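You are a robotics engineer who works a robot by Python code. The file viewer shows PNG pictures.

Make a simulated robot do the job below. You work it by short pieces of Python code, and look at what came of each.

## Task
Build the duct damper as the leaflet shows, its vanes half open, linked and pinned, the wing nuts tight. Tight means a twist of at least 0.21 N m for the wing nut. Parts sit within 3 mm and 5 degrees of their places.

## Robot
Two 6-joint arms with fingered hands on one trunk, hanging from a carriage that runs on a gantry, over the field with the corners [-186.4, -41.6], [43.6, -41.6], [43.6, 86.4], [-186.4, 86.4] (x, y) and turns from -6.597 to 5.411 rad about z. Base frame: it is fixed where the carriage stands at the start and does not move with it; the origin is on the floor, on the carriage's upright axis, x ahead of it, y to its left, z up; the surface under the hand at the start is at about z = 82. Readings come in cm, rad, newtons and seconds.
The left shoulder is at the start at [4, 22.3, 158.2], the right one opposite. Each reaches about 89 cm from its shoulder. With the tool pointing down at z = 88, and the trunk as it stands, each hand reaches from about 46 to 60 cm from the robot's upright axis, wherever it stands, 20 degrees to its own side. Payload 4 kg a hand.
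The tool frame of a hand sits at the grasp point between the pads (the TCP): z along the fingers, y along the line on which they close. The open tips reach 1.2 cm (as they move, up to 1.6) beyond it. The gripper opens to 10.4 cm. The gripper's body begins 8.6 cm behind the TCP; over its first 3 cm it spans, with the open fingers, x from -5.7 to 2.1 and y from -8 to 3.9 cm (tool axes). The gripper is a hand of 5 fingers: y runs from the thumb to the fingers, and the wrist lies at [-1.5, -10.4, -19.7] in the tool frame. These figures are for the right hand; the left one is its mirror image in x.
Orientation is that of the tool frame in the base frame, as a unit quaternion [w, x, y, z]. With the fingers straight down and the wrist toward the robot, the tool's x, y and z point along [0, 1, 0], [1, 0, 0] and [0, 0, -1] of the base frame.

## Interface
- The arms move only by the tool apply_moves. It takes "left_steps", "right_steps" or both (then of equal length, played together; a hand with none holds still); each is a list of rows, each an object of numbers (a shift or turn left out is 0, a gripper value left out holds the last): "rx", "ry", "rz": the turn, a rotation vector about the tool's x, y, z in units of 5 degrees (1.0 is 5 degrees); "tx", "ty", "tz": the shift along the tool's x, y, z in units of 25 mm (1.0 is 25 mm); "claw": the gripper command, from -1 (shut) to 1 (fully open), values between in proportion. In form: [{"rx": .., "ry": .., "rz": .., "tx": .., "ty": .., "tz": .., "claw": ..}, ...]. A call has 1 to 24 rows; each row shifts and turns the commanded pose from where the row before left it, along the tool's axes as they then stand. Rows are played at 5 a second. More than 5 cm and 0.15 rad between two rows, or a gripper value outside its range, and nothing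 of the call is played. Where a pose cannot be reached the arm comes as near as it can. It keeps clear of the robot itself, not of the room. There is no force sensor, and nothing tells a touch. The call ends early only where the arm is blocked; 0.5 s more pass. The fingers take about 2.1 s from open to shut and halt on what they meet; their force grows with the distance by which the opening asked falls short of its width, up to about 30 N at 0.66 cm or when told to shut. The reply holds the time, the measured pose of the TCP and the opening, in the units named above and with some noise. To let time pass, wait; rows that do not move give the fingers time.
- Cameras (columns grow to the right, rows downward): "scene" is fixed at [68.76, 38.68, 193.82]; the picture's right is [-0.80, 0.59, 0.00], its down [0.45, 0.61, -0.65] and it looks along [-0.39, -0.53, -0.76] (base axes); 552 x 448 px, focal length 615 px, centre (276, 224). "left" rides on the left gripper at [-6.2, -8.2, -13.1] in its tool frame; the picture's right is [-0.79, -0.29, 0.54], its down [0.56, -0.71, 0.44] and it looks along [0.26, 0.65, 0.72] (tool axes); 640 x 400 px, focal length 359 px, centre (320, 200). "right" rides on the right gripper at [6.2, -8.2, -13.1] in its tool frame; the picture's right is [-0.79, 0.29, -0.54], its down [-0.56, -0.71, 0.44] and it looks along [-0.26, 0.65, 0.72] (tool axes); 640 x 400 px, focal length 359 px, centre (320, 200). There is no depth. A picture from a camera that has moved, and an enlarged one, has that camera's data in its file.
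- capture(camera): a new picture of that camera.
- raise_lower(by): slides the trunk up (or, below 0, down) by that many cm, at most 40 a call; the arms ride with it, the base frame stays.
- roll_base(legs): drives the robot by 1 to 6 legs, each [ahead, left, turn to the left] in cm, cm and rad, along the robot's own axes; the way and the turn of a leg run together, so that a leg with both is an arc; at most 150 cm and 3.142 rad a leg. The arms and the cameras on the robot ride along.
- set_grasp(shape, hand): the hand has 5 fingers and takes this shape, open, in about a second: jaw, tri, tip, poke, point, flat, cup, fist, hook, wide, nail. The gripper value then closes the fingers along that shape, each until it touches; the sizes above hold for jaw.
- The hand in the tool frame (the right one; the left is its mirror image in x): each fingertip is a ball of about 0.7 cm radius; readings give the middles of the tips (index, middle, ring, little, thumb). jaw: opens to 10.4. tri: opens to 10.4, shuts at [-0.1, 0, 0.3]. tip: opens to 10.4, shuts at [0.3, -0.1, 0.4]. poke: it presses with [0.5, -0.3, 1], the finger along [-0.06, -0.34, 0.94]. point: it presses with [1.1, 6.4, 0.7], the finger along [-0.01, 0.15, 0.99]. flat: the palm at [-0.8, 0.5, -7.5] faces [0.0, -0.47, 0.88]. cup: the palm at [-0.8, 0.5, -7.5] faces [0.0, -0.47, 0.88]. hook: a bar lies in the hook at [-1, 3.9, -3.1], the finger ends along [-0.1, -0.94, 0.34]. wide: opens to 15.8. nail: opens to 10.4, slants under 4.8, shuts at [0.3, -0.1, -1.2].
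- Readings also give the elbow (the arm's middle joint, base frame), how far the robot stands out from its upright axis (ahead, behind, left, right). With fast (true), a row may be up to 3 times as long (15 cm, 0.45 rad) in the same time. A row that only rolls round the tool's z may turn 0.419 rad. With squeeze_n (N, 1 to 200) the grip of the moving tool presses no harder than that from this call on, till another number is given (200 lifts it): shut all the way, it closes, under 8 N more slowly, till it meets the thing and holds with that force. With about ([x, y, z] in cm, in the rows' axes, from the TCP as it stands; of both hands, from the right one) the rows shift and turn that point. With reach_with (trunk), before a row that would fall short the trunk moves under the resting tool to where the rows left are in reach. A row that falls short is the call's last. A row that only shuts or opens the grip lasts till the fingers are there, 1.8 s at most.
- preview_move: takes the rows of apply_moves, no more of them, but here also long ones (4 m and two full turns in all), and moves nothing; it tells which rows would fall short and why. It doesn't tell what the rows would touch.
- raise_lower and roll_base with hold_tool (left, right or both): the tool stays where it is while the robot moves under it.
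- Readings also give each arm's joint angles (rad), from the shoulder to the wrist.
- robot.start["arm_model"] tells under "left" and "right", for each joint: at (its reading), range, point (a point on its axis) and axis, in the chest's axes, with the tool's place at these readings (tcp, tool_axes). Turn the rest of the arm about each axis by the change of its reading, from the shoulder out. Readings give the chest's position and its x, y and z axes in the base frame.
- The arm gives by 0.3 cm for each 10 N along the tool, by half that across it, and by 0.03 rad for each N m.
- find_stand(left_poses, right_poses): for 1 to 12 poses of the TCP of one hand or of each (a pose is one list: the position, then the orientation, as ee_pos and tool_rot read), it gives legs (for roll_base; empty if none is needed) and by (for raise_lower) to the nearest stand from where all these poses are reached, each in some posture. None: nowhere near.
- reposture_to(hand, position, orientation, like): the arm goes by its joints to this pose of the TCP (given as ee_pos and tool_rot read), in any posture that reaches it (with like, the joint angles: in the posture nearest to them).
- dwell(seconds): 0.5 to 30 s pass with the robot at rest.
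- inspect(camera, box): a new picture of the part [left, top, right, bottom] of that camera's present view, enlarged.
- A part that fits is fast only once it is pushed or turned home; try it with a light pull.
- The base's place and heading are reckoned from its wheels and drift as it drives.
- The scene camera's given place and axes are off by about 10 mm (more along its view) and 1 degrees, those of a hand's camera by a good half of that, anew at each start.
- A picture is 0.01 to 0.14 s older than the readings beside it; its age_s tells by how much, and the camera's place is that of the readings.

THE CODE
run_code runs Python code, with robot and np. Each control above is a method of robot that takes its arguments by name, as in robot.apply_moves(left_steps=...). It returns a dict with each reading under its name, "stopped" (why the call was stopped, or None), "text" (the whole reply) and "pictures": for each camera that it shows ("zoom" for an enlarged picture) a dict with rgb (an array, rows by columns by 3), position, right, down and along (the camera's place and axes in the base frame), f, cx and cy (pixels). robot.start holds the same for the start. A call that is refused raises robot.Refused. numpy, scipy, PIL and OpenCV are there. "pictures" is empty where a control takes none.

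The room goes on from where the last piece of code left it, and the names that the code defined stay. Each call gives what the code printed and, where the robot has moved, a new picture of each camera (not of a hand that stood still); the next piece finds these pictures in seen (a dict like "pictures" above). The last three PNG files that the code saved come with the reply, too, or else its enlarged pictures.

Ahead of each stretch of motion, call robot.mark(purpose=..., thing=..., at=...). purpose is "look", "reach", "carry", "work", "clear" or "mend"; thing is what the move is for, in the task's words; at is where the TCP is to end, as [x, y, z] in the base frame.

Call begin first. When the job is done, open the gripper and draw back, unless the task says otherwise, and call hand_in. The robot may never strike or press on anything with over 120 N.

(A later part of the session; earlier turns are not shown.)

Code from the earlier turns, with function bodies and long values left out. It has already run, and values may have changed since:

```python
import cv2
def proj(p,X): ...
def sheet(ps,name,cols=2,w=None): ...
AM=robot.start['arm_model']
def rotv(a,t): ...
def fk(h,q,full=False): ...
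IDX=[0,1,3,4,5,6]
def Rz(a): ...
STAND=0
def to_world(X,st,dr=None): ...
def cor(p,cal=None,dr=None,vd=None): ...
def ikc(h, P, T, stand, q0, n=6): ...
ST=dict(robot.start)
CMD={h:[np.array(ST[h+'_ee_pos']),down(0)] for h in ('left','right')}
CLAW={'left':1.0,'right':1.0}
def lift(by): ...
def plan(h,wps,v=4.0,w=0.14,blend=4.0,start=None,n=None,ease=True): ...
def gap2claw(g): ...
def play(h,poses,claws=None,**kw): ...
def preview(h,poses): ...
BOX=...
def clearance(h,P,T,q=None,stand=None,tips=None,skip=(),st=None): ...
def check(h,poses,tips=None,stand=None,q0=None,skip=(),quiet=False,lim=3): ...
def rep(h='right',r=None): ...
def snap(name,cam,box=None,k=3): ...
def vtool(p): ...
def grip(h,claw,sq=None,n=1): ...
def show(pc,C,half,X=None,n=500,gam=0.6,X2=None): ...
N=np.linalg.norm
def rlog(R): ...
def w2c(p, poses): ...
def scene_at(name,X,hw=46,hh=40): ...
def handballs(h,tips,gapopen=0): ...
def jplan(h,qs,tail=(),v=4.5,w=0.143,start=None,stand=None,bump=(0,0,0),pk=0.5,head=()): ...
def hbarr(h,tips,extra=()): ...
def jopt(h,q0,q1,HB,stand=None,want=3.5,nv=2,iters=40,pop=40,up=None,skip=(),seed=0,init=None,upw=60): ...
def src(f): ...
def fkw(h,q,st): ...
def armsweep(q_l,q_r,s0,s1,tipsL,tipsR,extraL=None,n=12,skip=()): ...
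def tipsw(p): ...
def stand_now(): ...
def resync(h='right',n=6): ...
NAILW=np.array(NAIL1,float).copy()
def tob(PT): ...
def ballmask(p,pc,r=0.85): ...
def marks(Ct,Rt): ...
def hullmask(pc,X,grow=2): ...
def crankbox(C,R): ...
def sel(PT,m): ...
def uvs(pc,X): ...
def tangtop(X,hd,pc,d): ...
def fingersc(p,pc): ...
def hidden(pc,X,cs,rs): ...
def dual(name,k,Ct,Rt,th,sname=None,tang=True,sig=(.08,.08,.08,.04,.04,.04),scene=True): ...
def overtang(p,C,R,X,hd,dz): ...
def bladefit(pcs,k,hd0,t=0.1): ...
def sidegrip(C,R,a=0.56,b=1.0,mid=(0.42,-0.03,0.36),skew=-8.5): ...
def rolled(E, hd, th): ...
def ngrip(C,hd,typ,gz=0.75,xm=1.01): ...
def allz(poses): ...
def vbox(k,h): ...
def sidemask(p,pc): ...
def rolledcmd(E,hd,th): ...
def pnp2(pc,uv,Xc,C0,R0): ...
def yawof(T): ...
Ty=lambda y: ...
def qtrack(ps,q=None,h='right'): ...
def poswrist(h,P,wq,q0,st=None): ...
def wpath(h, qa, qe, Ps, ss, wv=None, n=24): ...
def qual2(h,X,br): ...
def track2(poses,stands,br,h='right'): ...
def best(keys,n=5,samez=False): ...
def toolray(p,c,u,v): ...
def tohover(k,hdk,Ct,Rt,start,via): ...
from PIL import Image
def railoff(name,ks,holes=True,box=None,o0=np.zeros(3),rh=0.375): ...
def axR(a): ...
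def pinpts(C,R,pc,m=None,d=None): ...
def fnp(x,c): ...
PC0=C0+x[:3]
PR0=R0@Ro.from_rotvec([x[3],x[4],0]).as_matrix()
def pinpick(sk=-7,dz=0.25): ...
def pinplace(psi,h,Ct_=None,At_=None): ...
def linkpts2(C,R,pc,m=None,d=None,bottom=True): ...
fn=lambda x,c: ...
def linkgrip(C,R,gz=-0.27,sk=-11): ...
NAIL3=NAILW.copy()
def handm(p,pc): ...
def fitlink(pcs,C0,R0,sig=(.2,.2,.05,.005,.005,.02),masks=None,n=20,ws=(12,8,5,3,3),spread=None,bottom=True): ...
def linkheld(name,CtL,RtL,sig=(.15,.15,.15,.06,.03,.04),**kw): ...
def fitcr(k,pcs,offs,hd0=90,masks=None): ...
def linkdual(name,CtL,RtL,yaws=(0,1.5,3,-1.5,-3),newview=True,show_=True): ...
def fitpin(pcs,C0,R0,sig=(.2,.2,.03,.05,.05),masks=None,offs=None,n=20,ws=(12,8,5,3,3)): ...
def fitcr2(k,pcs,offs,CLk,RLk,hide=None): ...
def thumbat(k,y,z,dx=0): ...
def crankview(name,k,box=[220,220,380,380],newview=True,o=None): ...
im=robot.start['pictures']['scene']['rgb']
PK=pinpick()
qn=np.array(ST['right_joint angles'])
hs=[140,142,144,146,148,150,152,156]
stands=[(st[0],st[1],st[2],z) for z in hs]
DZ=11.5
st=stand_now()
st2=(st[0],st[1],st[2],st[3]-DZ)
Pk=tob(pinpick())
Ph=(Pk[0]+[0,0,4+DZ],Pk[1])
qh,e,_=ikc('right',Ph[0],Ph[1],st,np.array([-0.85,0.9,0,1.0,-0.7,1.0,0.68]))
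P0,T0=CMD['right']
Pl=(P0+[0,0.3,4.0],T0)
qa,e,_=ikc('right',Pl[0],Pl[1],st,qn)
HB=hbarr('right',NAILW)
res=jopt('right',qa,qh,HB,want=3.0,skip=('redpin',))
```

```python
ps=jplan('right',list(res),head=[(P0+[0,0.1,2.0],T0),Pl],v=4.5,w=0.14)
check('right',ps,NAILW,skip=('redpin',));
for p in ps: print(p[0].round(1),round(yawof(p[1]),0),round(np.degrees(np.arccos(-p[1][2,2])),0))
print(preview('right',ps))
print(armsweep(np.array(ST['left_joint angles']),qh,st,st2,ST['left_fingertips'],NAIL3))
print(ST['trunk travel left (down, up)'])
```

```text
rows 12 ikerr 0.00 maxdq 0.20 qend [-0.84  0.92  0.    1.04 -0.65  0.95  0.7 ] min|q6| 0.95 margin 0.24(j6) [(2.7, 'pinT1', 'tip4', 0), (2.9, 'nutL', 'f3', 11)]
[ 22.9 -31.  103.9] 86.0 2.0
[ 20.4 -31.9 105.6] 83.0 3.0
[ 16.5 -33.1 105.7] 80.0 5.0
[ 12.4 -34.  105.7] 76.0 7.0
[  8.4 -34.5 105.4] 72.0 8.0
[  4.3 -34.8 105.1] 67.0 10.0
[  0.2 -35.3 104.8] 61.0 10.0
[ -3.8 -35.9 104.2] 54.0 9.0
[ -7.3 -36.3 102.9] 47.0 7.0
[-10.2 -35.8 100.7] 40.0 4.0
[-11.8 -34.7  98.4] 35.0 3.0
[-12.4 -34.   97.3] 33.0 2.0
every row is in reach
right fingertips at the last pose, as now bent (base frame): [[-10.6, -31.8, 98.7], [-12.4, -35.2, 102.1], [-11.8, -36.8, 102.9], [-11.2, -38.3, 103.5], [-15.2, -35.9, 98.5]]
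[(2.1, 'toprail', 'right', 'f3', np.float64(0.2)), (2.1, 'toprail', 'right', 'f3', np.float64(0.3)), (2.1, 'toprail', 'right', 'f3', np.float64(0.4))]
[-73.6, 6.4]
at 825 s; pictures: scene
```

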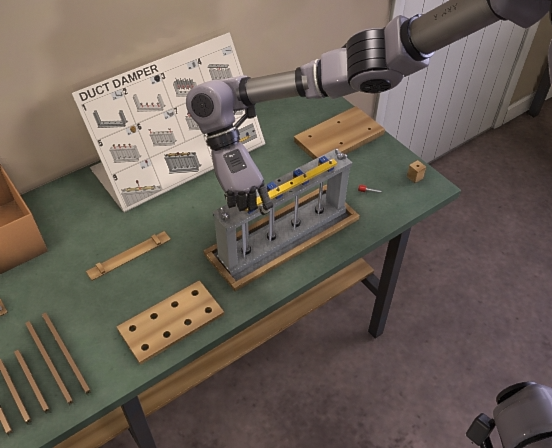

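```python
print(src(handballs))
P,T=pinpick()
for c,r,n_ in handballs('right',NAIL3):
    w=P+T@c
    if w[0]+r>-9: print(n_,np.round(c,1),r,w.round(1),round(w[0]+r,1))
```

```text
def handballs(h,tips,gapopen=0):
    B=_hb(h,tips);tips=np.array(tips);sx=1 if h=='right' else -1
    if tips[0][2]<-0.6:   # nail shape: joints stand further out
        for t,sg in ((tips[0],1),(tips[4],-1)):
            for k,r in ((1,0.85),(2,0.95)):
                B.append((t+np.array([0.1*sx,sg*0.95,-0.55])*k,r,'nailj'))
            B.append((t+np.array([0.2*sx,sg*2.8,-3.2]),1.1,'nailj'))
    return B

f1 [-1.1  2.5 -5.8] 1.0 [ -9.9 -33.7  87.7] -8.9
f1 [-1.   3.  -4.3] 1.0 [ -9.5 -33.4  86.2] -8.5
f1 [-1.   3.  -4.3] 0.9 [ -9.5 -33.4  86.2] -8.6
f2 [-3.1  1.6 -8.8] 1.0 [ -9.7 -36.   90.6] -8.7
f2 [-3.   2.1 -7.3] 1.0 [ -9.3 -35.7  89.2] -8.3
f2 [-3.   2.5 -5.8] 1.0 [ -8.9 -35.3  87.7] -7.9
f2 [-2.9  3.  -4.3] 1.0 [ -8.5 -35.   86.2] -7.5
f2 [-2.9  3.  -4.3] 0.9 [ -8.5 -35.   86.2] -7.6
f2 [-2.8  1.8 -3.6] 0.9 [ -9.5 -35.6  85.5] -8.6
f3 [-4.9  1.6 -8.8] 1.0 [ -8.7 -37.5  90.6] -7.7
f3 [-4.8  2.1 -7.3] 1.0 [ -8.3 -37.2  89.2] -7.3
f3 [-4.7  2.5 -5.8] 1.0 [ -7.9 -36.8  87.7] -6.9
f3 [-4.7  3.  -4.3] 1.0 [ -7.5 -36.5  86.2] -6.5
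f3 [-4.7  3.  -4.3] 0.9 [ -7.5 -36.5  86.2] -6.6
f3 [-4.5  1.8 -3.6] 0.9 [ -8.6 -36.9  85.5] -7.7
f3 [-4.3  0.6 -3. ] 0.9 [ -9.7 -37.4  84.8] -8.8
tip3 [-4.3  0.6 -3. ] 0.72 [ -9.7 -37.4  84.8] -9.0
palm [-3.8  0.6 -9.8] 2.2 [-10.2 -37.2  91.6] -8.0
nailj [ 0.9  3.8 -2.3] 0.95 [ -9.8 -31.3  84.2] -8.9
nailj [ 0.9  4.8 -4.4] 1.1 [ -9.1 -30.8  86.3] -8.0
at 825 s; pictures: none, as the robot has not moved
```

```python
Ph=(Pk[0]+[-1.2,0,4+DZ],Pk[1])
qh,e,_=ikc('right',Ph[0],Ph[1],st,qh);print(qh,e)
res=jopt('right',qa,qh,HB,want=3.0,skip=('redpin',))
ps=jplan('right',list(res),head=[(P0+[0,0.1,2.0],T0),Pl],v=4.5,w=0.14)
check('right',ps,NAILW,skip=('redpin',))
t=preview('right',ps);print(t[:60])
assert t.startswith('every row')
robot.mark(purpose='reach',thing='red pin',at=[float(v) for v in Pk[0]])
c0=CLAW['right'];c1=gap2claw(2.9)
play('right',ps,[None]*3+[c1]*(len(ps)-3))
rep()
lift(-DZ);rep();resync('right');print(stand_now())
print(np.round(ST['right_fingertips'],2).tolist())
```

```text
[-0.86  0.92  0.    1.02 -0.63  0.96  0.67] 0.00046940985840913534
jopt cost 13.5 min slack 0.0 path [[23.0, -31.0, 106.0], [17.0, -34.0, 105.0], [11.0, -36.0, 105.0], [4.0, -36.0, 105.0], [-3.0, -36.0, 104.0], [-8.0, -35.0, 102.0], [-12.0, -35.0, 100.0]]
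rows 12 ikerr 0.01 maxdq 0.19 qend [-0.86  0.92  0.    1.02 -0.63  0.96  0.67] min|q6| 0.96 margin 0.25(j6) [(2.7, 'pinT1', 'tip4', 0)]
every row is in reach
right fingertips at the last pose, as 
right t 827.7 P [-13.83 -34.14  97.32] dP [-0.18 -0.1   0.02] dR [-0.04 -0.11  0.04] gap 2.87 q [-0.85  0.92  0.    1.01 -0.63  0.96  0.66]
right t 829.6 P [-13.78 -34.05  85.88] dP [-0.13 -0.    0.08] dR [-0.19 -0.05  0.12] gap 2.87 q [-0.86  0.92  0.    1.02 -0.63  0.96  0.66]
resync [-0.1   0.02  0.04] [-0.2  -0.09  0.12] sd [0.03 0.02 0.04]
(-3.25, 21.06, -0.3523335686059373, 144.76)
[[0.77, 2.06, -1.17], [-0.92, -0.42, -4.79], [-2.61, -0.71, -5.57], [-4.14, -0.99, -6.17], [0.1, -2.22, -1.22]]
at 830 s; pictures: scene, right, left
```

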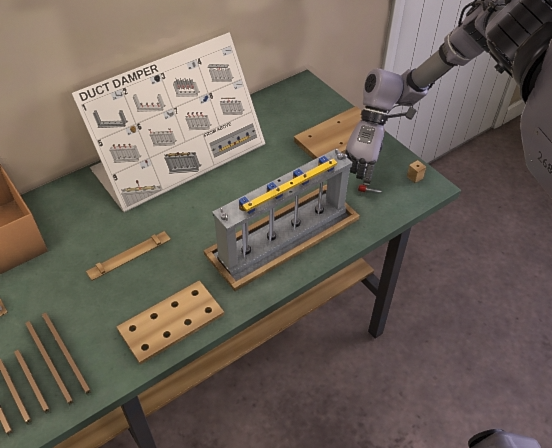

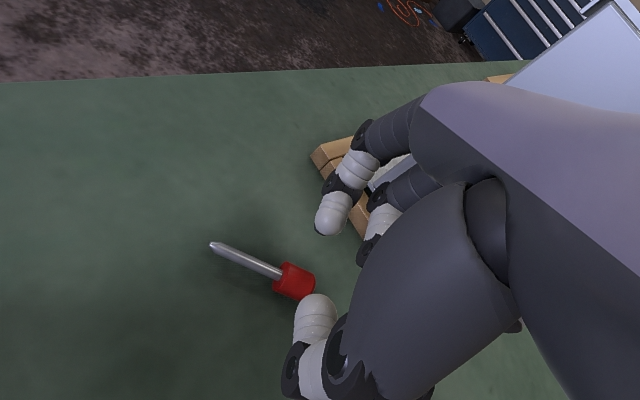

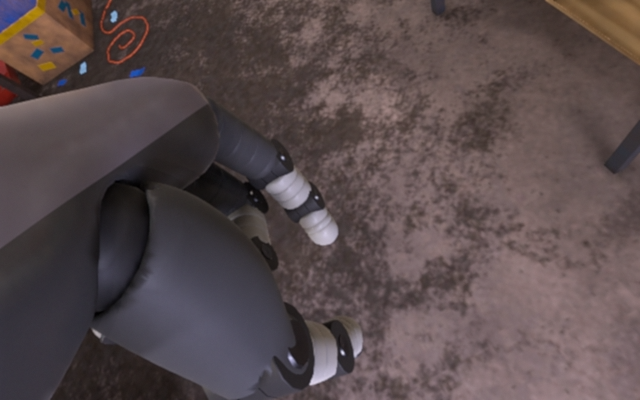

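```python
p=snap('rp1','right',[190,195,350,335],5);s=scene_at('rp1s',np.array([-10.5,-34,88.]),42,46)
pc=cor(p);sc=cor(s)
C1,R1,ims=fitpin([pc],PC0,PR0,sig=(.3,.3,.03,.02,.08))
sheet([ims[0],s['rgb']],'k302.png',2)
print(vtool(p)[0],tipsw(p)[[0,4]].round(2))
```

```text
pin q 0.81 [-13.46 -33.19  82.82] axis [ 0.65 -0.76  0.  ] hd -49.5 sd [0.02 0.01 0.03] [0.8 0.4]
[-13.8  -34.11  85.88] [[-12.53 -32.36  87.12]
 [-15.75 -35.26  87.03]]
at 830 s; pictures: k302.png
```

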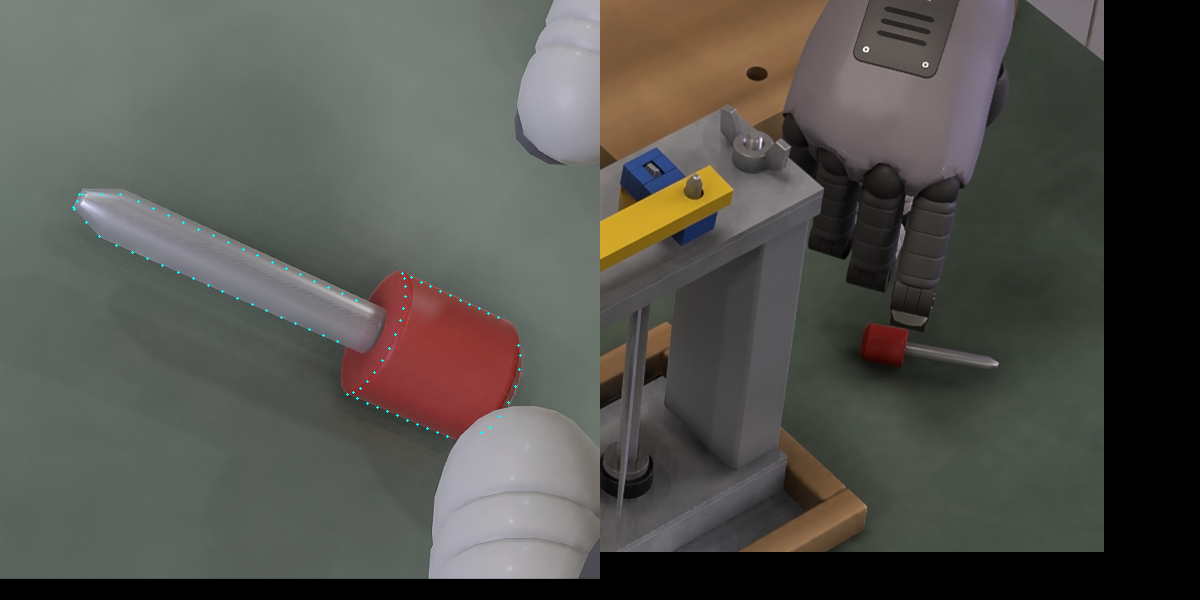

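```python
PC0o,PR0o=PC0.copy(),PR0.copy();PC0=C1.copy()
Pw,Tw=pinpick()
(Pc,Tc),=w2c(p,[(Pw,Tw)])
ps=plan('right',[(Pc+[0,0,1.9],Tc),(Pc,Tc)],v=1.6,w=0.1,blend=0.8)
check('right',ps,NAIL3,skip=('redpin','table'))
for a in ps: print(a[0].round(2))
play('right',ps);rep()
p2=snap('rp2','right',[190,150,390,340],4);s2=scene_at('rp2s',np.array([-12,-33.5,85.]),32,36)
pc=cor(p2)
print(vtool(p2)[0],Pw,tipsw(p2)[[0,4]].round(2))
X=pinpts(C1,R1,pc)[0]
sheet([show(pc,C1,4.2,X,640),cv2.resize(s2['rgb'],None,fx=1.45,fy=1.45)],'k303.png',2)
```

```text
rows 5 ikerr 0.00 maxdq 0.06 qend [-0.63  0.81  0.    0.8  -0.83  1.06  0.67] min|q6| 0.97 margin 0.33(j1) [(2.2, 'apron', 'tip4', 4), (2.2, 'nest', 'f3', 4), (2.2, 'postL', 'f3', 2), (2.6, 'rail', 'f3', 4)]
[-13.42 -34.03  85.27]
[-12.82 -34.03  84.23]
[-12.5  -34.04  83.09]
[-12.5  -34.04  82.19]
[-12.5  -34.04  81.77]
right t 830.9 P [-12.4  -34.07  81.84] dP [ 0.1  -0.03  0.08] dR [-0.02 -0.15  0.  ] gap 2.87 q [-0.63  0.81  0.    0.8  -0.83  1.06  0.66]
[-12.42 -34.13  81.84] [-12.55 -34.11  81.81] [[-11.15 -32.39  83.09]
 [-14.38 -35.28  82.98]]
at 831 s; pictures: scene, right, k303.png
```

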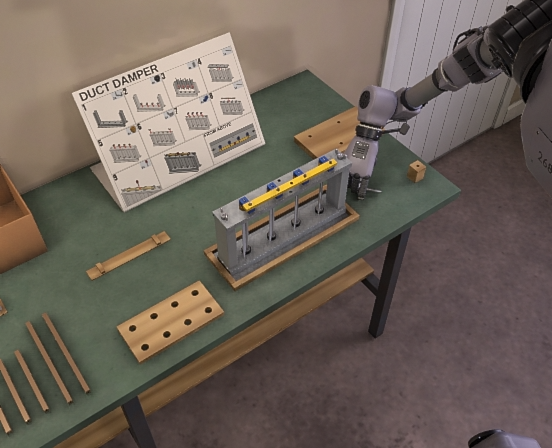

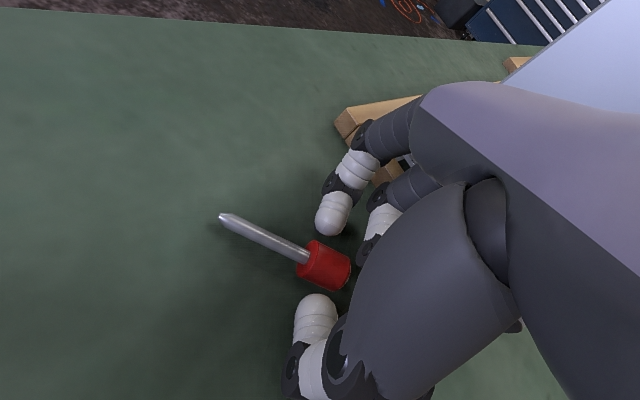

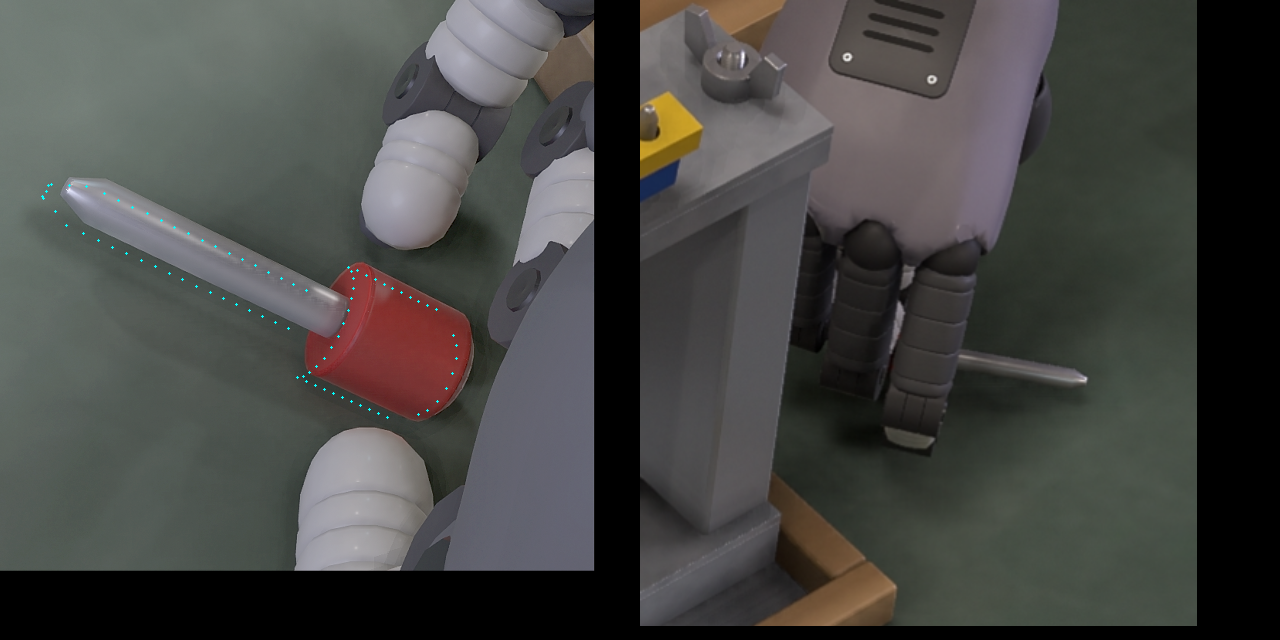

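```python
pc=cor(p2)
C2,R2,ims=fitpin([pc],C1,R1,sig=(.3,.3,.3,.02,.08))
C2b,R2b,ims2=fitpin([pc],C1,R1,sig=(.3,.3,.01,.02,.08))
C3,R3,ims3=fitpin([cor(p),pc],C1,R1,sig=(.3,.3,.3,.02,.08))
Pv,Tv=vtool(p2)
for C,R in ((C2,R2),(C2b,R2b),(C3,R3)): print('head mid in tool',(Tv.T@(C+0.9*R[:,2]-Pv)).round(2),(Tv.T@R[:,2]).round(2))
sheet([ims[0],ims3[1]],'k304.png',2)
```

```text
pin q 0.65 [-13.26 -33.31  82.9 ] axis [ 0.65 -0.76  0.  ] hd -49.5 sd [0.03 0.01 0.03] [0.6 0.4]
pin q 0.69 [-13.19 -33.31  82.82] axis [ 0.65 -0.76  0.01] hd -49.7 sd [0.01 0.01 0.01] [0.5 0.3]
pin q 0.69 [-13.48 -33.19  82.86] axis [ 0.65 -0.76 -0.  ] hd -49.3 sd [0.02 0.01 0.03] [0.6 0.3]
head mid in tool [ 0.25 -0.1  -1.06] [-0.99  0.13  0.01]
head mid in tool [ 0.21 -0.05 -0.99] [-0.99  0.13  0.  ]
head mid in tool [ 0.47 -0.21 -1.03] [-0.99  0.13  0.01]
at 831 s; pictures: k304.png
```

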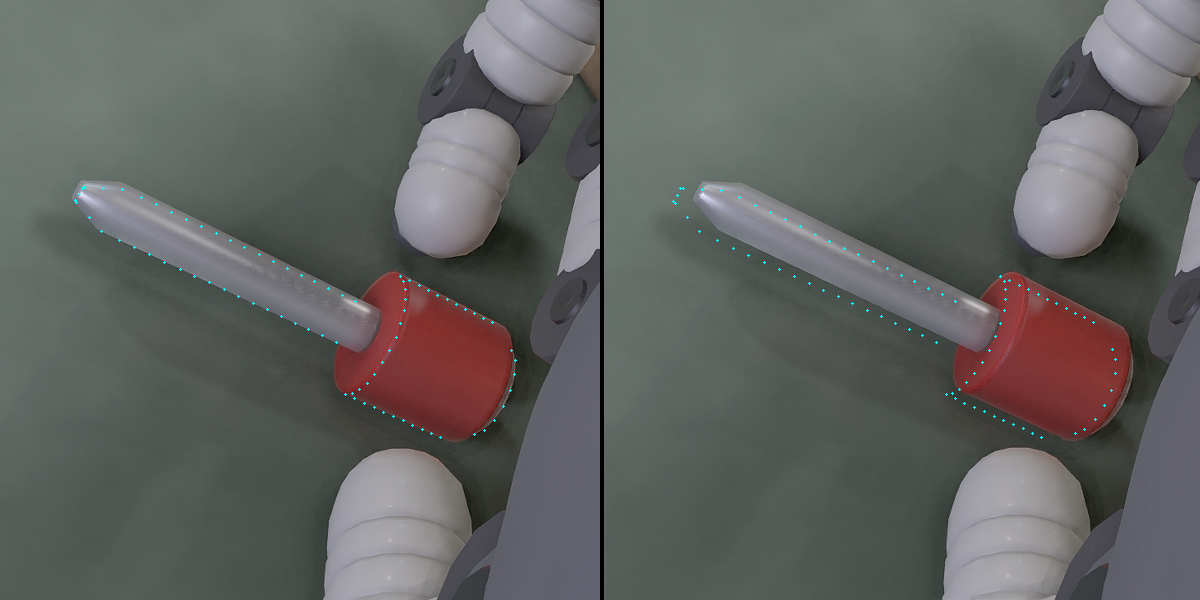

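```python
grip('right',-1,6,2);rep();print(np.round(ST['right_fingertips'],2).tolist())
robot.mark(purpose='carry',thing='red pin',at=[float(v) for v in tob(pinplace(-85,0.9))[0]])
P0,T0=CMD['right']
play('right',[(P0+[0,0,0.6],T0),(P0+[0,0,1.4],T0),(P0+[0,0,2.2],T0)]);rep()
p3=snap('rp3','right',[190,150,390,340],4);s3=scene_at('rp3s',np.array([-13,-33,85.]),32,30)
pc=cor(p3);sc=cor(s3)
Pv,Tv=vtool(p3);Pv2,Tv2=vtool(p2)
Cg=Pv+Tv@(Tv2.T@(C2-Pv2));Rg=Tv@Tv2.T@R2
print(np.round(ST['right_fingertips'],2).tolist())
sheet([show(pc,Cg,4.2,pinpts(Cg,Rg,pc)[0],640),show(sc,Cg,5,pinpts(Cg,Rg,sc)[0],640)],'k305.png',2)
```

```text
right t 832.4 P [-12.44 -34.1   81.88] dP [ 0.06 -0.07  0.11] dR [-0.12 -0.13  0.1 ] gap 1.09 q [-0.63  0.81  0.    0.8  -0.83  1.06  0.66]
[[0.68, 1.03, -1.2], [-1.07, -0.36, -5.11], [-2.58, -0.73, -5.88], [-4.22, -0.95, -6.53], [0.01, -1.5, -1.35]]
right t 833.4 P [-12.48 -34.    83.99] dP [0.02 0.03 0.03] dR [-0.12  0.01  0.12] gap 1.1 q [-0.74  0.87  0.    0.93 -0.74  1.    0.69]
[[0.68, 1.03, -1.2], [-1.04, -0.28, -5.75], [-2.7, -0.5, -6.5], [-4.32, -0.77, -6.89], [0.01, -1.64, -1.27]]
at 833 s; pictures: scene, right, k305.png
```

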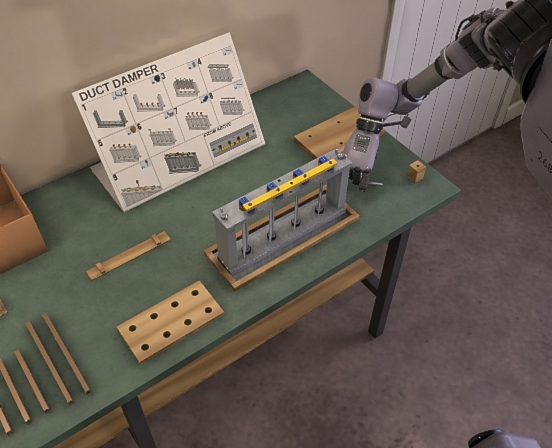

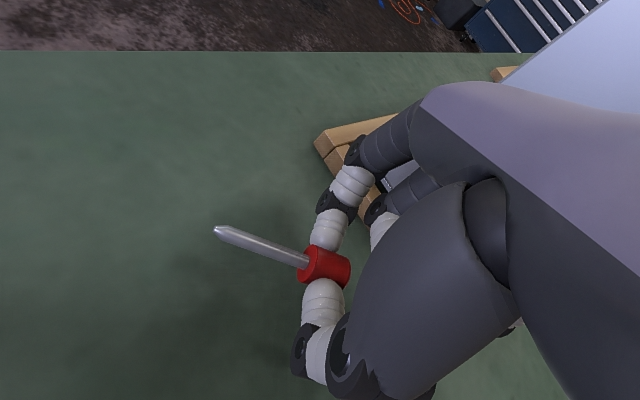

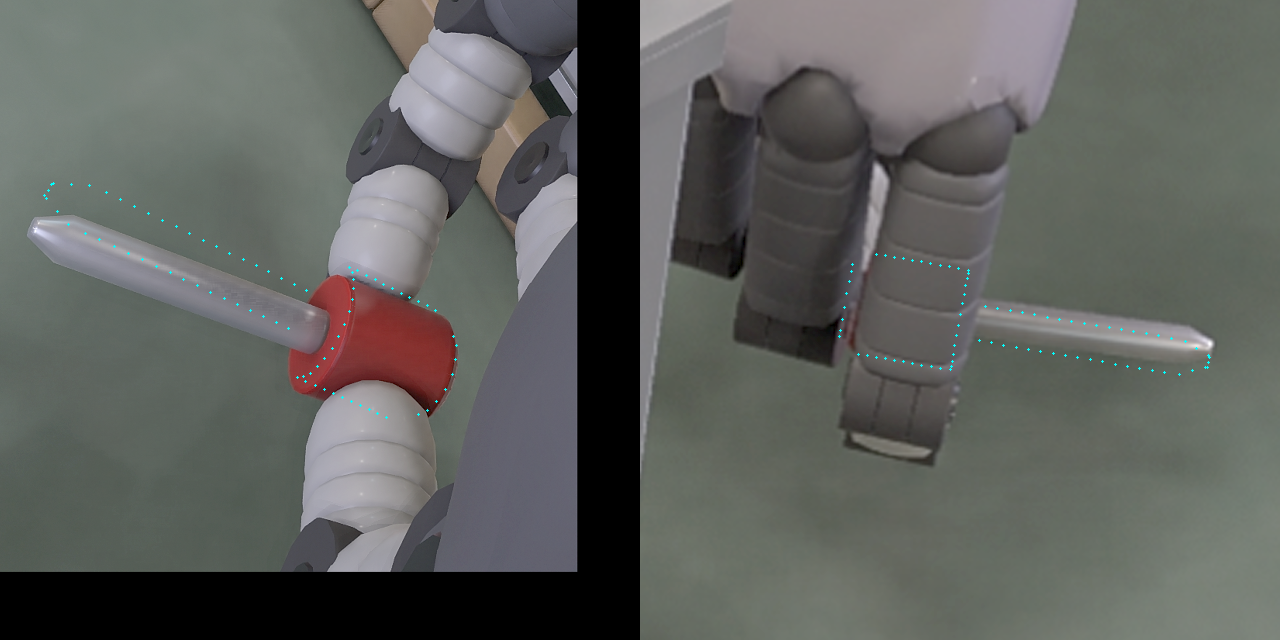

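```python
def tipmask(p,pc,r=0.78):
    t=tipsw(p);P,Tt=vtool(p);cs=[t[4]+Tt@(np.array([0.05,-0.95,-0.5])*k) for k in (0,.5,1,1.5)]
    uv=[proj(pc,c) for c in cs];rr=[r*pc['f']/((c-pc['position'])@pc['along']) for c in cs]
    def mk(q):
        un=(q[:,0]-pc['cx'])/pc['f']*358.9+320;vn=(q[:,1]-pc['cy'])/pc['f']*358.9+200
        return np.any([np.hypot(q[:,0]-a[0],q[:,1]-a[1])<b for a,b in zip(uv,rr)],0)|(un>345-0.3*(vn-290))
    return mk
# first guess: yaw by -7 deg in the hand
A=Tv@np.array([-1,0.0,0.0]);Rg=axR(A) if True else None
Cg=Pv+Tv@np.array([0.25,-0.25,-1.15])-0.9*A
C4,R4,ims=fitpin([pc],Cg,Rg,sig=(.25,.25,.25,.1,.1),masks=[tipmask(p3,pc)],n=40)
print('tool: underside',(Tv.T@(C4-Pv)).round(2),'mid',(Tv.T@(C4+.9*R4[:,2]-Pv)).round(2),'axis',(Tv.T@R4[:,2]).round(3))
sheet([ims[0],show(sc,C4,5,pinpts(C4,R4,sc)[0],600)],'k306.png',2)
```

```text
pin q 0.29 [-13.37 -33.27  85.05] axis [ 0.57 -0.82 -0.01] hd -54.9 sd [0.1  0.01 0.11] [1.3 0.8]
tool: underside [ 1.14 -0.26 -1.07] mid [ 0.24 -0.23 -1.06] axis [-1.    0.03  0.01]
at 833 s; pictures: k306.png
```

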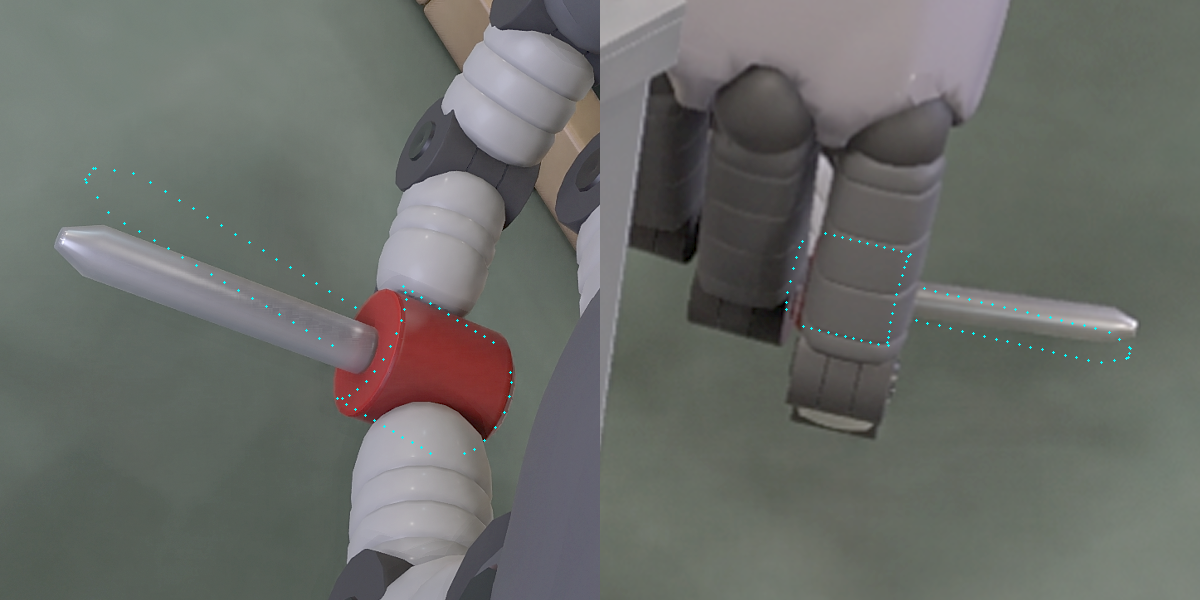

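```python
A=Tv@np.array([-0.97,0.24,0.0]);A/=N(A);Rg=axR(A)
Cg=Pv+Tv@np.array([0.3,-0.25,-1.15])-0.9*A
C4,R4,ims=fitpin([pc],Cg,Rg,sig=(.25,.25,.25,.1,.1),masks=[tipmask(p3,pc)],n=60)
print('tool: underside',(Tv.T@(C4-Pv)).round(2),'mid',(Tv.T@(C4+.9*R4[:,2]-Pv)).round(2),'axis',(Tv.T@R4[:,2]).round(3))
u0=proj(sc,C4-1.0*R4[:,2])[0]
C5,R5,ims5=fitpin([pc,sc],C4,R4,sig=(.25,.25,.25,.1,.1),masks=[tipmask(p3,pc),lambda q:q[:,0]<u0],n=40)
print('tool: underside',(Tv.T@(C5-Pv)).round(2),'mid',(Tv.T@(C5+.9*R5[:,2]-Pv)).round(2),'axis',(Tv.T@R5[:,2]).round(3))
sheet([ims[0],show(sc,C4,5,pinpts(C4,R4,sc)[0],600)]+ims5,'k307.png',2)
```

```text
pin q 0.72 [-13.61 -33.37  85.19] axis [ 0.72 -0.69 -0.  ] hd -43.6 sd [0.03 0.01 0.03] [0.8 0.5]
tool: underside [ 1.18 -0.5  -1.22] mid [ 0.31 -0.3  -1.21] axis [-0.97  0.23  0.01]
pin q 0.48 [-13.5  -33.35  85.05] axis [ 0.71 -0.71  0.04] hd -45.0 sd [0.02 0.01 0.02] [0.5 0.3]
tool: underside [ 1.14 -0.41 -1.07] mid [ 0.26 -0.23 -1.1 ] axis [-0.98  0.21 -0.03]
at 833 s; pictures: k307.png
```

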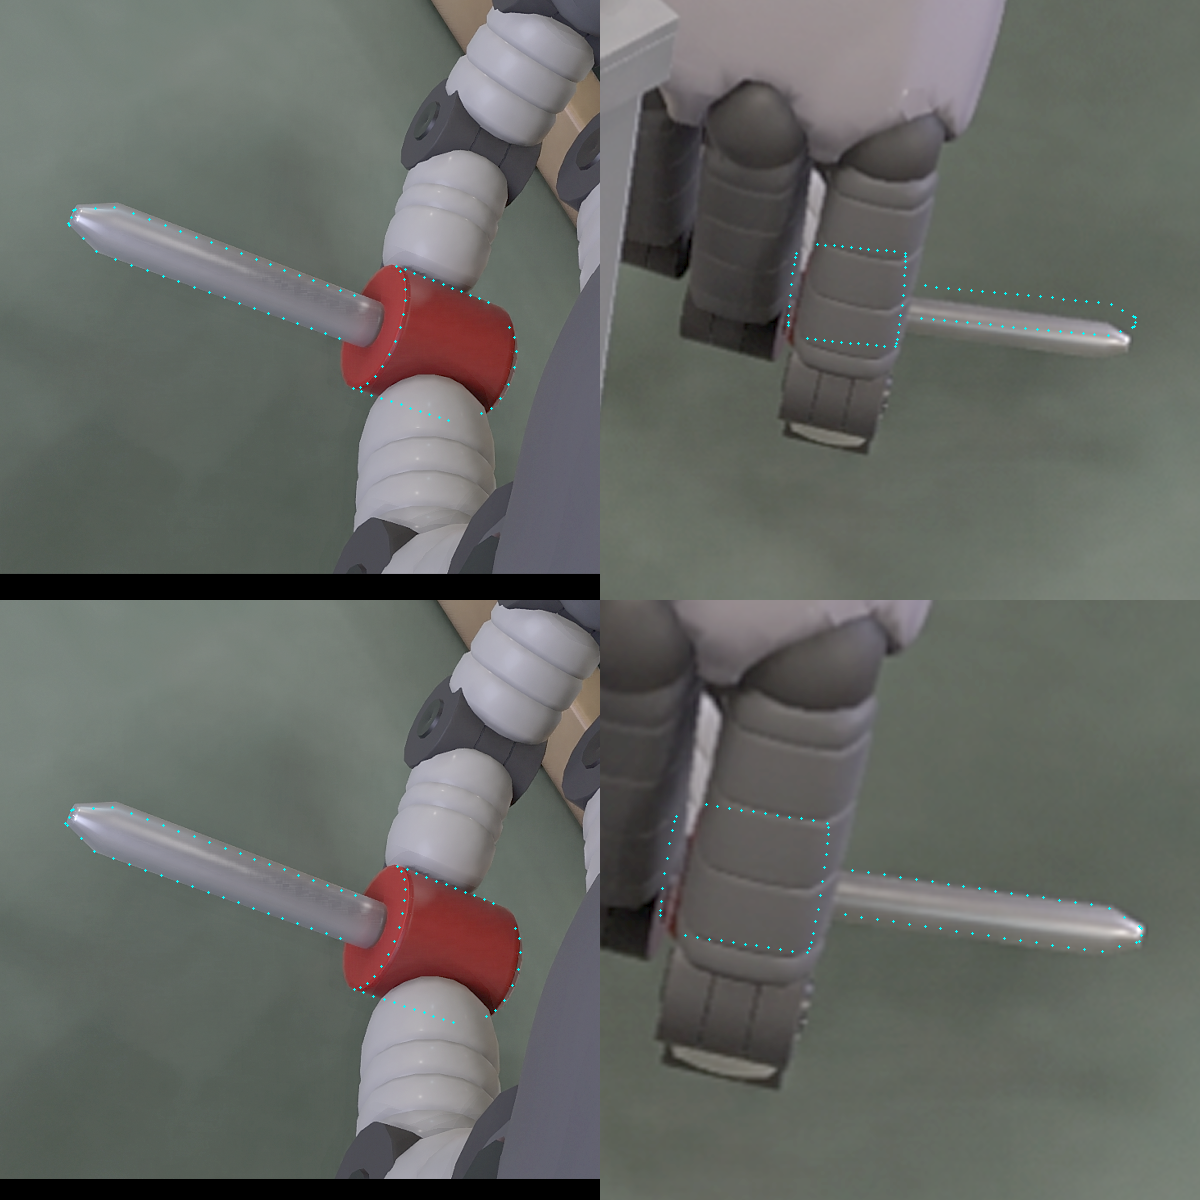

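```python
CtP=np.array([1.17,-0.47,-1.19]);AtP=np.array([-0.973,0.229,0.0]);AtP/=N(AtP)
TIPS_P=np.array(ST['right_fingertips'])
HOLE=np.array([12.11,-31.15,101.8]);TILT=2.8
def pinplace(psi,h,Ct_=None,At_=None,tilt=None):
    Ct_=CtP if Ct_ is None else Ct_;At_=AtP if At_ is None else At_;tilt=TILT if tilt is None else tilt
    zt=np.array([0,0,1.])-At_*At_[2];zt/=N(zt);Bt=np.c_[zt,np.cross(At_,zt),At_];Q=rotv(np.array([1.,0,0]),-np.radians(tilt));T=Q@Rz(np.radians(psi))@Bt.T
    return HOLE+Q[:,2]*h-T@Ct_,T
st=stand_now()
for psi in (-90,-100,-108,-116,-124):
    qs_=[];
    for h in (9,4.3,0.6):
        P,T=tob(pinplace(psi,h));q,e,_=ikc('right',P,T,st,np.array([-0.54,0.24,0,1.71,-1.8,-0.91,0.69]));qs_.append(q)
    print(psi,[a[IDX].round(2).tolist() for a in qs_])
    print('   ',clearance('right',P,T,q,st,TIPS_P,skip=('redpin',))[:5])
    print('    open',clearance('right',P,T,q,st,np.array(NAIL3),skip=('redpin',))[:5])
```

```text
-90 [[-0.66, 0.41, 1.92, -1.79, -0.88, 0.78], [-0.62, 0.37, 1.76, -1.92, -0.89, 0.94], [-0.57, 0.34, 1.62, -2.03, -0.91, 1.06]]
    [(-0.1, 'linkT', 'nailj'), (0.1, 'pinT3', 'nailj'), (0.3, 'pinT2', 'nailj'), (0.5, 'crankT3', 'nailj'), (1.3, 'crankT2', 'nailj')]
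    open [(-0.2, 'linkT', 'nailj'), (-0.2, 'pinT3', 'nailj'), (0.1, 'pinT2', 'nailj'), (0.4, 'crankT3', 'nailj'), (1.4, 'crankT2', 'nailj')]
-100 [[-0.57, 0.27, 1.9, -1.77, -0.95, 0.63], [-0.54, 0.25, 1.74, -1.88, -0.97, 0.79], [-0.5, 0.24, 1.6, -1.96, -0.99, 0.91]]
    [(-0.1, 'pinT2', 'nailj'), (0.2, 'linkT', 'nailj'), (0.5, 'pinT3', 'nailj'), (0.8, 'crankT3', 'nailj'), (1.2, 'crankT2', 'nailj')]
    open [(-0.0, 'pinT2', 'nailj'), (0.1, 'linkT', 'nailj'), (0.3, 'pinT3', 'nailj'), (0.8, 'crankT3', 'nailj'), (1.4, 'crankT2', 'f0')]
-108 [[-0.49, 0.18, 1.87, -1.76, -1.02, 0.53], [-0.47, 0.17, 1.7, -1.85, -1.05, 0.69], [-0.43, 0.17, 1.56, -1.91, -1.08, 0.81]]
    [(-0.2, 'pinT2', 'nailj'), (0.3, 'linkT', 'nailj'), (0.8, 'pinT3', 'nailj'), (1.1, 'crankT3', 'nailj'), (1.3, 'crankT2', 'f0')]
    open [(-0.0, 'pinT2', 'nailj'), (0.3, 'linkT', 'nailj'), (0.7, 'pinT3', 'nailj'), (0.9, 'crankT3', 'nailj'), (1.4, 'crankT2', 'f0')]
-116 [[-0.41, 0.11, 1.82, -1.76, -1.12, 0.46], [-0.39, 0.11, 1.66, -1.83, -1.15, 0.61], [-0.36, 0.11, 1.51, -1.87, -1.18, 0.73]]
    [(-0.2, 'pinT2', 'nailj'), (0.5, 'linkT', 'nailj'), (1.2, 'pinT3', 'nailj'), (1.3, 'crankT2', 'f0'), (1.3, 'crankT3', 'nailj')]
    open [(-0.0, 'pinT2', 'f0'), (0.4, 'linkT', 'tip4'), (1.0, 'pinT3', 'tip4'), (1.2, 'crankT3', 'nailj'), (1.4, 'crankT2', 'f0')]
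-124 [[-0.33, 0.06, 1.76, -1.76, -1.23, 0.4], [-0.31, 0.07, 1.6, -1.8, -1.26, 0.55], [-0.28, 0.07, 1.46, -1.84, -1.29, 0.67]]
    [(-0.2, 'pinT2', 'f0'), (0.5, 'linkT', 'f0'), (1.2, 'crankT2', 'f0'), (1.5, 'crankT3', 'nailj'), (1.5, 'pinT3', 'tip4')]
    open [(0.0, 'pinT2', 'f0'), (0.5, 'linkT', 'tip4'), (1.3, 'crankT2', 'f0'), (1.3, 'pinT3', 'tip4'), (1.4, 'crankT3', 'nailj')]
at 833 s; pictures: none, as the robot has not moved
```

```python
PSI=-100
Pe,Te=tob(pinplace(PSI,8.0));qe,e,_=ikc('right',Pe,Te,st,np.array([-0.57,0.27,0,1.9,-1.77,-0.95,0.63]));print(qe,e,Pe)
qa=np.array(ST['right_joint angles']);P0,T0=CMD['right'];qa,_,_=ikc('right',P0,T0,st,qa)
def pinclear(ps):
    out=[]
    for i,(P,T) in enumerate(ps):
        X=to_world(np.array([P+T@(CtP-AtP*s) for s in (0,1,2,3,3.9)]),STAND)
        for k,(lo,hi) in BOX.items():
            if k=='redpin': continue
            d=np.linalg.norm(np.maximum(np.maximum(np.array(lo)-X,X-np.array(hi)),0),axis=1).min()-0.3;out.append((round(float(d),1),k,i))
    return sorted(out)[:6]
for via,ss,wv in [([(-12.5,-32.5,90),(-9.5,-30,99.5),(-1,-29.5,108.5)],[0.2,0.48,0.74],None),
                  ([(-12.8,-32.5,90),(-11,-30,99.5),(-2,-29.5,109)],[0.2,0.48,0.74],None)]:
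    qs=wpath('right',qa,qe,[np.array(v,float) for v in via],ss,wv,n=24)
    w=[]
    for i,q in enumerate(qs):
        P,T,_=fkw('right',q,st);c=clearance('right',P,T,q,st,TIPS_P,skip=('redpin',))[0];w.append((P,T))
        print(i,q[IDX].round(2),P.round(1),'pinaxis',(T@AtP).round(2),c)
    print(pinclear(w))
```

```text
[-0.57  0.26  0.    1.86 -1.79 -0.95  0.66] 0.000558355073570514 [ 12.12 -31.88 111.09]
0 [-0.74  0.87  0.94 -0.74  1.    0.7 ] [-12.5 -34.   84. ] pinaxis [ 0.72 -0.69  0.01] (2.2, 'postL', 'f3')
1 [-0.83  0.94  1.07 -0.79  0.91  0.69] [-12.5 -33.7  85.2] pinaxis [ 0.81 -0.59  0.01] (1.7, 'postL', 'f3')
2 [-0.93  1.03  1.2  -0.83  0.83  0.69] [-12.5 -33.4  86.5] pinaxis [ 0.88 -0.47  0.  ] (1.4, 'postL', 'f3')
3 [-1.02  1.13  1.31 -0.88  0.74  0.69] [-12.5 -33.1  87.8] pinaxis [ 0.94 -0.33 -0.02] (1.2, 'postL', 'f3')
4 [-1.13  1.27  1.42 -0.92  0.66  0.69] [-12.5 -32.7  89.2] pinaxis [ 0.99 -0.15 -0.07] (1.1, 'postL', 'f3')
5 [-1.28  1.48  1.52 -0.97  0.57  0.69] [-12.5 -32.3  90.6] pinaxis [ 0.98  0.11 -0.16] (1.1, 'toprail', 'palm')
6 [-1.46  1.77  1.58 -1.02  0.49  0.69] [-12.2 -31.9  90.9] pinaxis [ 0.87  0.42 -0.27] (1.4, 'nutL', 'palm')
7 [-1.46  1.73  1.61 -1.06  0.4   0.69] [-11.5 -31.3  90.4] pinaxis [ 0.88  0.42 -0.21] (2.1, 'nutL', 'palm')
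8 [-1.45  1.69  1.65 -1.11  0.32  0.68] [-10.7 -30.7  90.1] pinaxis [ 0.9   0.42 -0.15] (2.7, 'toprail', 'palm')
9 [-1.43  1.64  1.68 -1.15  0.24  0.68] [ -9.8 -30.1  89.9] pinaxis [ 0.91  0.41 -0.08] (3.0, 'postL', 'f3')
10 [-1.42  1.59  1.71 -1.2   0.15  0.68] [ -8.7 -29.6  89.9] pinaxis [ 0.92  0.39 -0.01] (3.3, 'postL', 'f3')
11 [-1.4   1.52  1.73 -1.24  0.07  0.68] [ -7.5 -29.2  90.2] pinaxis [0.93 0.36 0.07] (2.7, 'postL', 'nailj')
12 [-1.38  1.46  1.76 -1.29 -0.02  0.68] [ -6.1 -28.8  90.6] pinaxis [0.93 0.34 0.15] (1.8, 'postL', 'nailj')
13 [-1.35  1.38  1.79 -1.34 -0.1   0.68] [ -4.2 -28.4  91.5] pinaxis [0.92 0.3  0.25] (0.8, 'postL', 'nailj')
14 [-1.31  1.29  1.83 -1.38 -0.19  0.68] [ -2.  -27.9  92.8] pinaxis [0.9  0.26 0.36] (0.8, 'postL', 'nailj')
15 [-1.26  1.2   1.87 -1.43 -0.27  0.67] [  0.3 -27.4  94.5] pinaxis [0.86 0.21 0.47] (1.1, 'toprail', 'nailj')
16 [-1.21  1.08  1.92 -1.47 -0.36  0.67] [  2.5 -26.8  96.7] pinaxis [0.79 0.15 0.59] (2.1, 'toprail', 'nailj')
17 [-1.17  0.96  1.96 -1.52 -0.44  0.67] [  4.4 -26.3  99.2] pinaxis [0.71 0.08 0.7 ] (2.9, 'linkT', 'nailj')
18 [-1.12  0.83  2.01 -1.56 -0.53  0.67] [  5.8 -26.1 101.9] pinaxis [0.61 0.03 0.79] (3.8, 'linkT', 'nailj')
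19 [-1.07  0.74  2.03 -1.61 -0.61  0.67] [  6.9 -26.7 104.6] pinaxis [0.5  0.01 0.86] (4.6, 'linkT', 'tip4')
20 [-1.02  0.7   2.03 -1.66 -0.7   0.67] [  7.9 -28.  107.1] pinaxis [0.42 0.05 0.91] (5.0, 'pinT3', 'tip0')
21 [-0.96  0.69  2.   -1.7  -0.78  0.67] [  8.6 -29.7 109.2] pinaxis [0.36 0.13 0.92] (5.6, 'pinT3', 'tip0')
22 [-1.02  0.93  1.96 -1.75 -0.86  0.66] [  9.6 -31.3 111. ] pinaxis [0.4  0.36 0.85] (6.1, 'pinT3', 'nailj')
23 [-1.16  1.33  1.86 -1.79 -0.95  0.66] [ 12.1 -31.9 111.1] pinaxis [0.37 0.67 0.65] (4.2, 'nutL', 'cam')
[(2.6, 'linkT', 21), (2.8, 'postL', 13), (2.8, 'postL', 14), (2.8, 'table', 0), (2.9, 'pinT3', 21), (3.0, 'linkT', 20)]
0 [-0.74  0.87  0.94 -0.74  1.    0.7 ] [-12.5 -34.   84. ] pinaxis [ 0.72 -0.69  0.01] (2.2, 'postL', 'f3')
1 [-0.84  0.94  1.07 -0.79  0.91  0.69] [-12.7 -33.7  85.2] pinaxis [ 0.81 -0.59  0.01] (1.8, 'postL', 'f3')
2 [-0.93  1.03  1.2  -0.83  0.83  0.69] [-12.7 -33.4  86.5] pinaxis [ 0.88 -0.47 -0.  ] (1.6, 'postL', 'f3')
3 [-1.03  1.13  1.31 -0.88  0.74  0.69] [-12.8 -33.1  87.8] pinaxis [ 0.95 -0.32 -0.03] (1.5, 'postL', 'f3')
4 [-1.14  1.27  1.42 -0.92  0.66  0.69] [-12.8 -32.7  89.2] pinaxis [ 0.99 -0.15 -0.07] (1.3, 'postL', 'f3')
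5 [-1.29  1.48  1.52 -0.97  0.57  0.69] [-12.8 -32.3  90.6] pinaxis [ 0.98  0.11 -0.16] (1.3, 'toprail', 'palm')
6 [-1.47  1.77  1.58 -1.02  0.49  0.69] [-12.6 -31.9  90.9] pinaxis [ 0.87  0.42 -0.27] (1.6, 'nutL', 'palm')
7 [-1.47  1.73  1.61 -1.06  0.4   0.69] [-12.1 -31.3  90.3] pinaxis [ 0.88  0.42 -0.22] (2.3, 'nutL', 'palm')
8 [-1.46  1.69  1.64 -1.11  0.32  0.68] [-11.5 -30.7  90. ] pinaxis [ 0.9   0.41 -0.16] (3.1, 'toprail', 'palm')
9 [-1.45  1.64  1.67 -1.15  0.24  0.68] [-10.9 -30.1  89.7] pinaxis [ 0.91  0.4  -0.1 ] (3.6, 'postL', 'f3')
10 [-1.44  1.58  1.7  -1.2   0.15  0.68] [-10.1 -29.6  89.7] pinaxis [ 0.92  0.39 -0.03] (3.7, 'postL', 'f3')
11 [-1.43  1.52  1.72 -1.24  0.07  0.68] [ -9.3 -29.2  89.8] pinaxis [0.93 0.36 0.04] (3.9, 'postL', 'f3')
12 [-1.41  1.46  1.75 -1.29 -0.02  0.68] [ -8.  -28.8  90.2] pinaxis [0.93 0.34 0.12] (3.5, 'postL', 'nailj')
13 [-1.38  1.39  1.78 -1.34 -0.1   0.68] [ -6.1 -28.3  91. ] pinaxis [0.93 0.3  0.22] (2.3, 'postL', 'nailj')
14 [-1.34  1.3   1.82 -1.38 -0.19  0.68] [ -3.7 -27.8  92.3] pinaxis [0.91 0.26 0.33] (1.3, 'postL', 'nailj')
15 [-1.29  1.2   1.86 -1.43 -0.27  0.67] [ -1.  -27.2  94. ] pinaxis [0.87 0.21 0.45] (1.3, 'toprail', 'nailj')
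16 [-1.23  1.09  1.91 -1.47 -0.36  0.67] [  1.6 -26.5  96.3] pinaxis [0.81 0.14 0.57] (2.3, 'toprail', 'nailj')
17 [-1.18  0.95  1.97 -1.52 -0.44  0.67] [  3.6 -25.9  98.9] pinaxis [0.72 0.07 0.69] (3.2, 'linkT', 'nailj')
18 [-1.13  0.82  2.01 -1.56 -0.53  0.67] [  5.2 -25.7 101.7] pinaxis [0.61 0.01 0.79] (4.2, 'linkT', 'nailj')
19 [-1.08  0.73  2.04 -1.61 -0.61  0.67] [  6.5 -26.3 104.5] pinaxis [ 0.51 -0.    0.86] (4.9, 'linkT', 'tip4')
20 [-1.03  0.69  2.03 -1.66 -0.7   0.67] [  7.5 -27.7 106.9] pinaxis [0.42 0.04 0.9 ] (5.2, 'pinT3', 'tip0')
21 [-0.97  0.69  2.01 -1.7  -0.78  0.67] [  8.4 -29.5 109.1] pinaxis [0.36 0.12 0.92] (5.5, 'pinT3', 'tip0')
22 [-1.01  0.89  1.96 -1.75 -0.86  0.66] [  9.4 -31.3 111. ] pinaxis [0.39 0.33 0.86] (6.1, 'pinT3', 'nailj')
23 [-1.16  1.33  1.86 -1.79 -0.95  0.66] [ 12.1 -31.9 111.1] pinaxis [0.37 0.67 0.65] (4.2, 'nutL', 'cam')
[(2.5, 'linkT', 21), (2.8, 'table', 0), (3.1, 'pinT3', 21), (3.2, 'linkT', 20), (3.3, 'postL', 14), (3.4, 'postL', 15)]
at 833 s; pictures: none, as the robot has not moved
```

```python
import inspect as _i
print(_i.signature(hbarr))
def jac(q,h='right'):
    P0_,T0_=fk(h,q);J=[]
    for i in IDX:
        d=np.array(q,float);d[i]+=1e-4;P,T=fk(h,d);J.append(np.r_[(P-P0_)/25,rlog(T@T0_.T)]/1e-4)
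    return np.array(J).T
def showq(qs,step=1):
    w=[]
    for i,q in enumerate(qs):
        P,T,_=fkw('right',q,st);w.append((P,T))
        if i%step: continue
        c=clearance('right',P,T,q,st,TIPS_P,skip=('redpin',))[0];J=jac(q)
        print(i,q[IDX].round(2),P.round(1),'pin',(T@AtP).round(2),c,'det %.2f smin %.2f'%(np.linalg.det(J),np.linalg.svd(J)[1][-1]))
    print(pinclear(w))
showq([qa+(qe-qa)*s for s in np.linspace(0,1,13)])
print(hbarr('right',TIPS_P)[0].shape if isinstance(hbarr('right',TIPS_P),tuple) else type(hbarr('right',TIPS_P)))
```

```text
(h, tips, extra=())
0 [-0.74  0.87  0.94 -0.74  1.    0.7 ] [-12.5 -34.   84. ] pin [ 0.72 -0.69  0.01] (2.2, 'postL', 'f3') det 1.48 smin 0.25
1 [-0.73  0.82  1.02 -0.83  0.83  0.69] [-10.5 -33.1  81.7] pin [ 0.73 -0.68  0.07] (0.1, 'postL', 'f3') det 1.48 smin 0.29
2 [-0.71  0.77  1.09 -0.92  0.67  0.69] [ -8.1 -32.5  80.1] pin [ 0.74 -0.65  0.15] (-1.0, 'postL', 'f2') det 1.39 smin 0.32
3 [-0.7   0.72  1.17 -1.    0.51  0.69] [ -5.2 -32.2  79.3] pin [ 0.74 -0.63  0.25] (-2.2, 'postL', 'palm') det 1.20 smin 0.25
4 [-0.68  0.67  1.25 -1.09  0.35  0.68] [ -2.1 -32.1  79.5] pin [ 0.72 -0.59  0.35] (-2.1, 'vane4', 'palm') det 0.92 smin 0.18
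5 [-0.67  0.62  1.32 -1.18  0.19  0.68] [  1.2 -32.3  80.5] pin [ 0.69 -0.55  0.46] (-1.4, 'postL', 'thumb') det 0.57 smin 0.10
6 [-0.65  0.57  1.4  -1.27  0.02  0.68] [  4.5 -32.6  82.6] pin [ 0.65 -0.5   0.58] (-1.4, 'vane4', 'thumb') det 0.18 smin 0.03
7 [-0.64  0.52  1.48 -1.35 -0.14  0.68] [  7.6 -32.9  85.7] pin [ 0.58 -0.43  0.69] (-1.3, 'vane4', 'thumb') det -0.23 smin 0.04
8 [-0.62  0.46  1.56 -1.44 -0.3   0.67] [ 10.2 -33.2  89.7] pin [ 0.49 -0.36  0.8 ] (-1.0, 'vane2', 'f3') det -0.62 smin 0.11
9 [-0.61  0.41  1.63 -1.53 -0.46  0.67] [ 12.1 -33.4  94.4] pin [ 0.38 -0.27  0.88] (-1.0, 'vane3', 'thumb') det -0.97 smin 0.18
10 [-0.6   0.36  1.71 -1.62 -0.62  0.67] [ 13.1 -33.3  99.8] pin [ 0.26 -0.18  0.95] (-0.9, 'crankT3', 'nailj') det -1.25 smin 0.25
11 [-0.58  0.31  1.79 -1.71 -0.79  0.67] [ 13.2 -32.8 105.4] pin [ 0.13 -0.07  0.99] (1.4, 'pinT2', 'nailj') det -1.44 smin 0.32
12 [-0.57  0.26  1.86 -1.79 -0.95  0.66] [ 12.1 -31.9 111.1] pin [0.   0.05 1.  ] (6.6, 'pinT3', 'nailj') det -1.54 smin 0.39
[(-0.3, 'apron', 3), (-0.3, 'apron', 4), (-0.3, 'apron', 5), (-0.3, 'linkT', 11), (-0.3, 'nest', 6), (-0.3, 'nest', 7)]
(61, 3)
at 833 s; pictures: none, as the robot has not moved
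```

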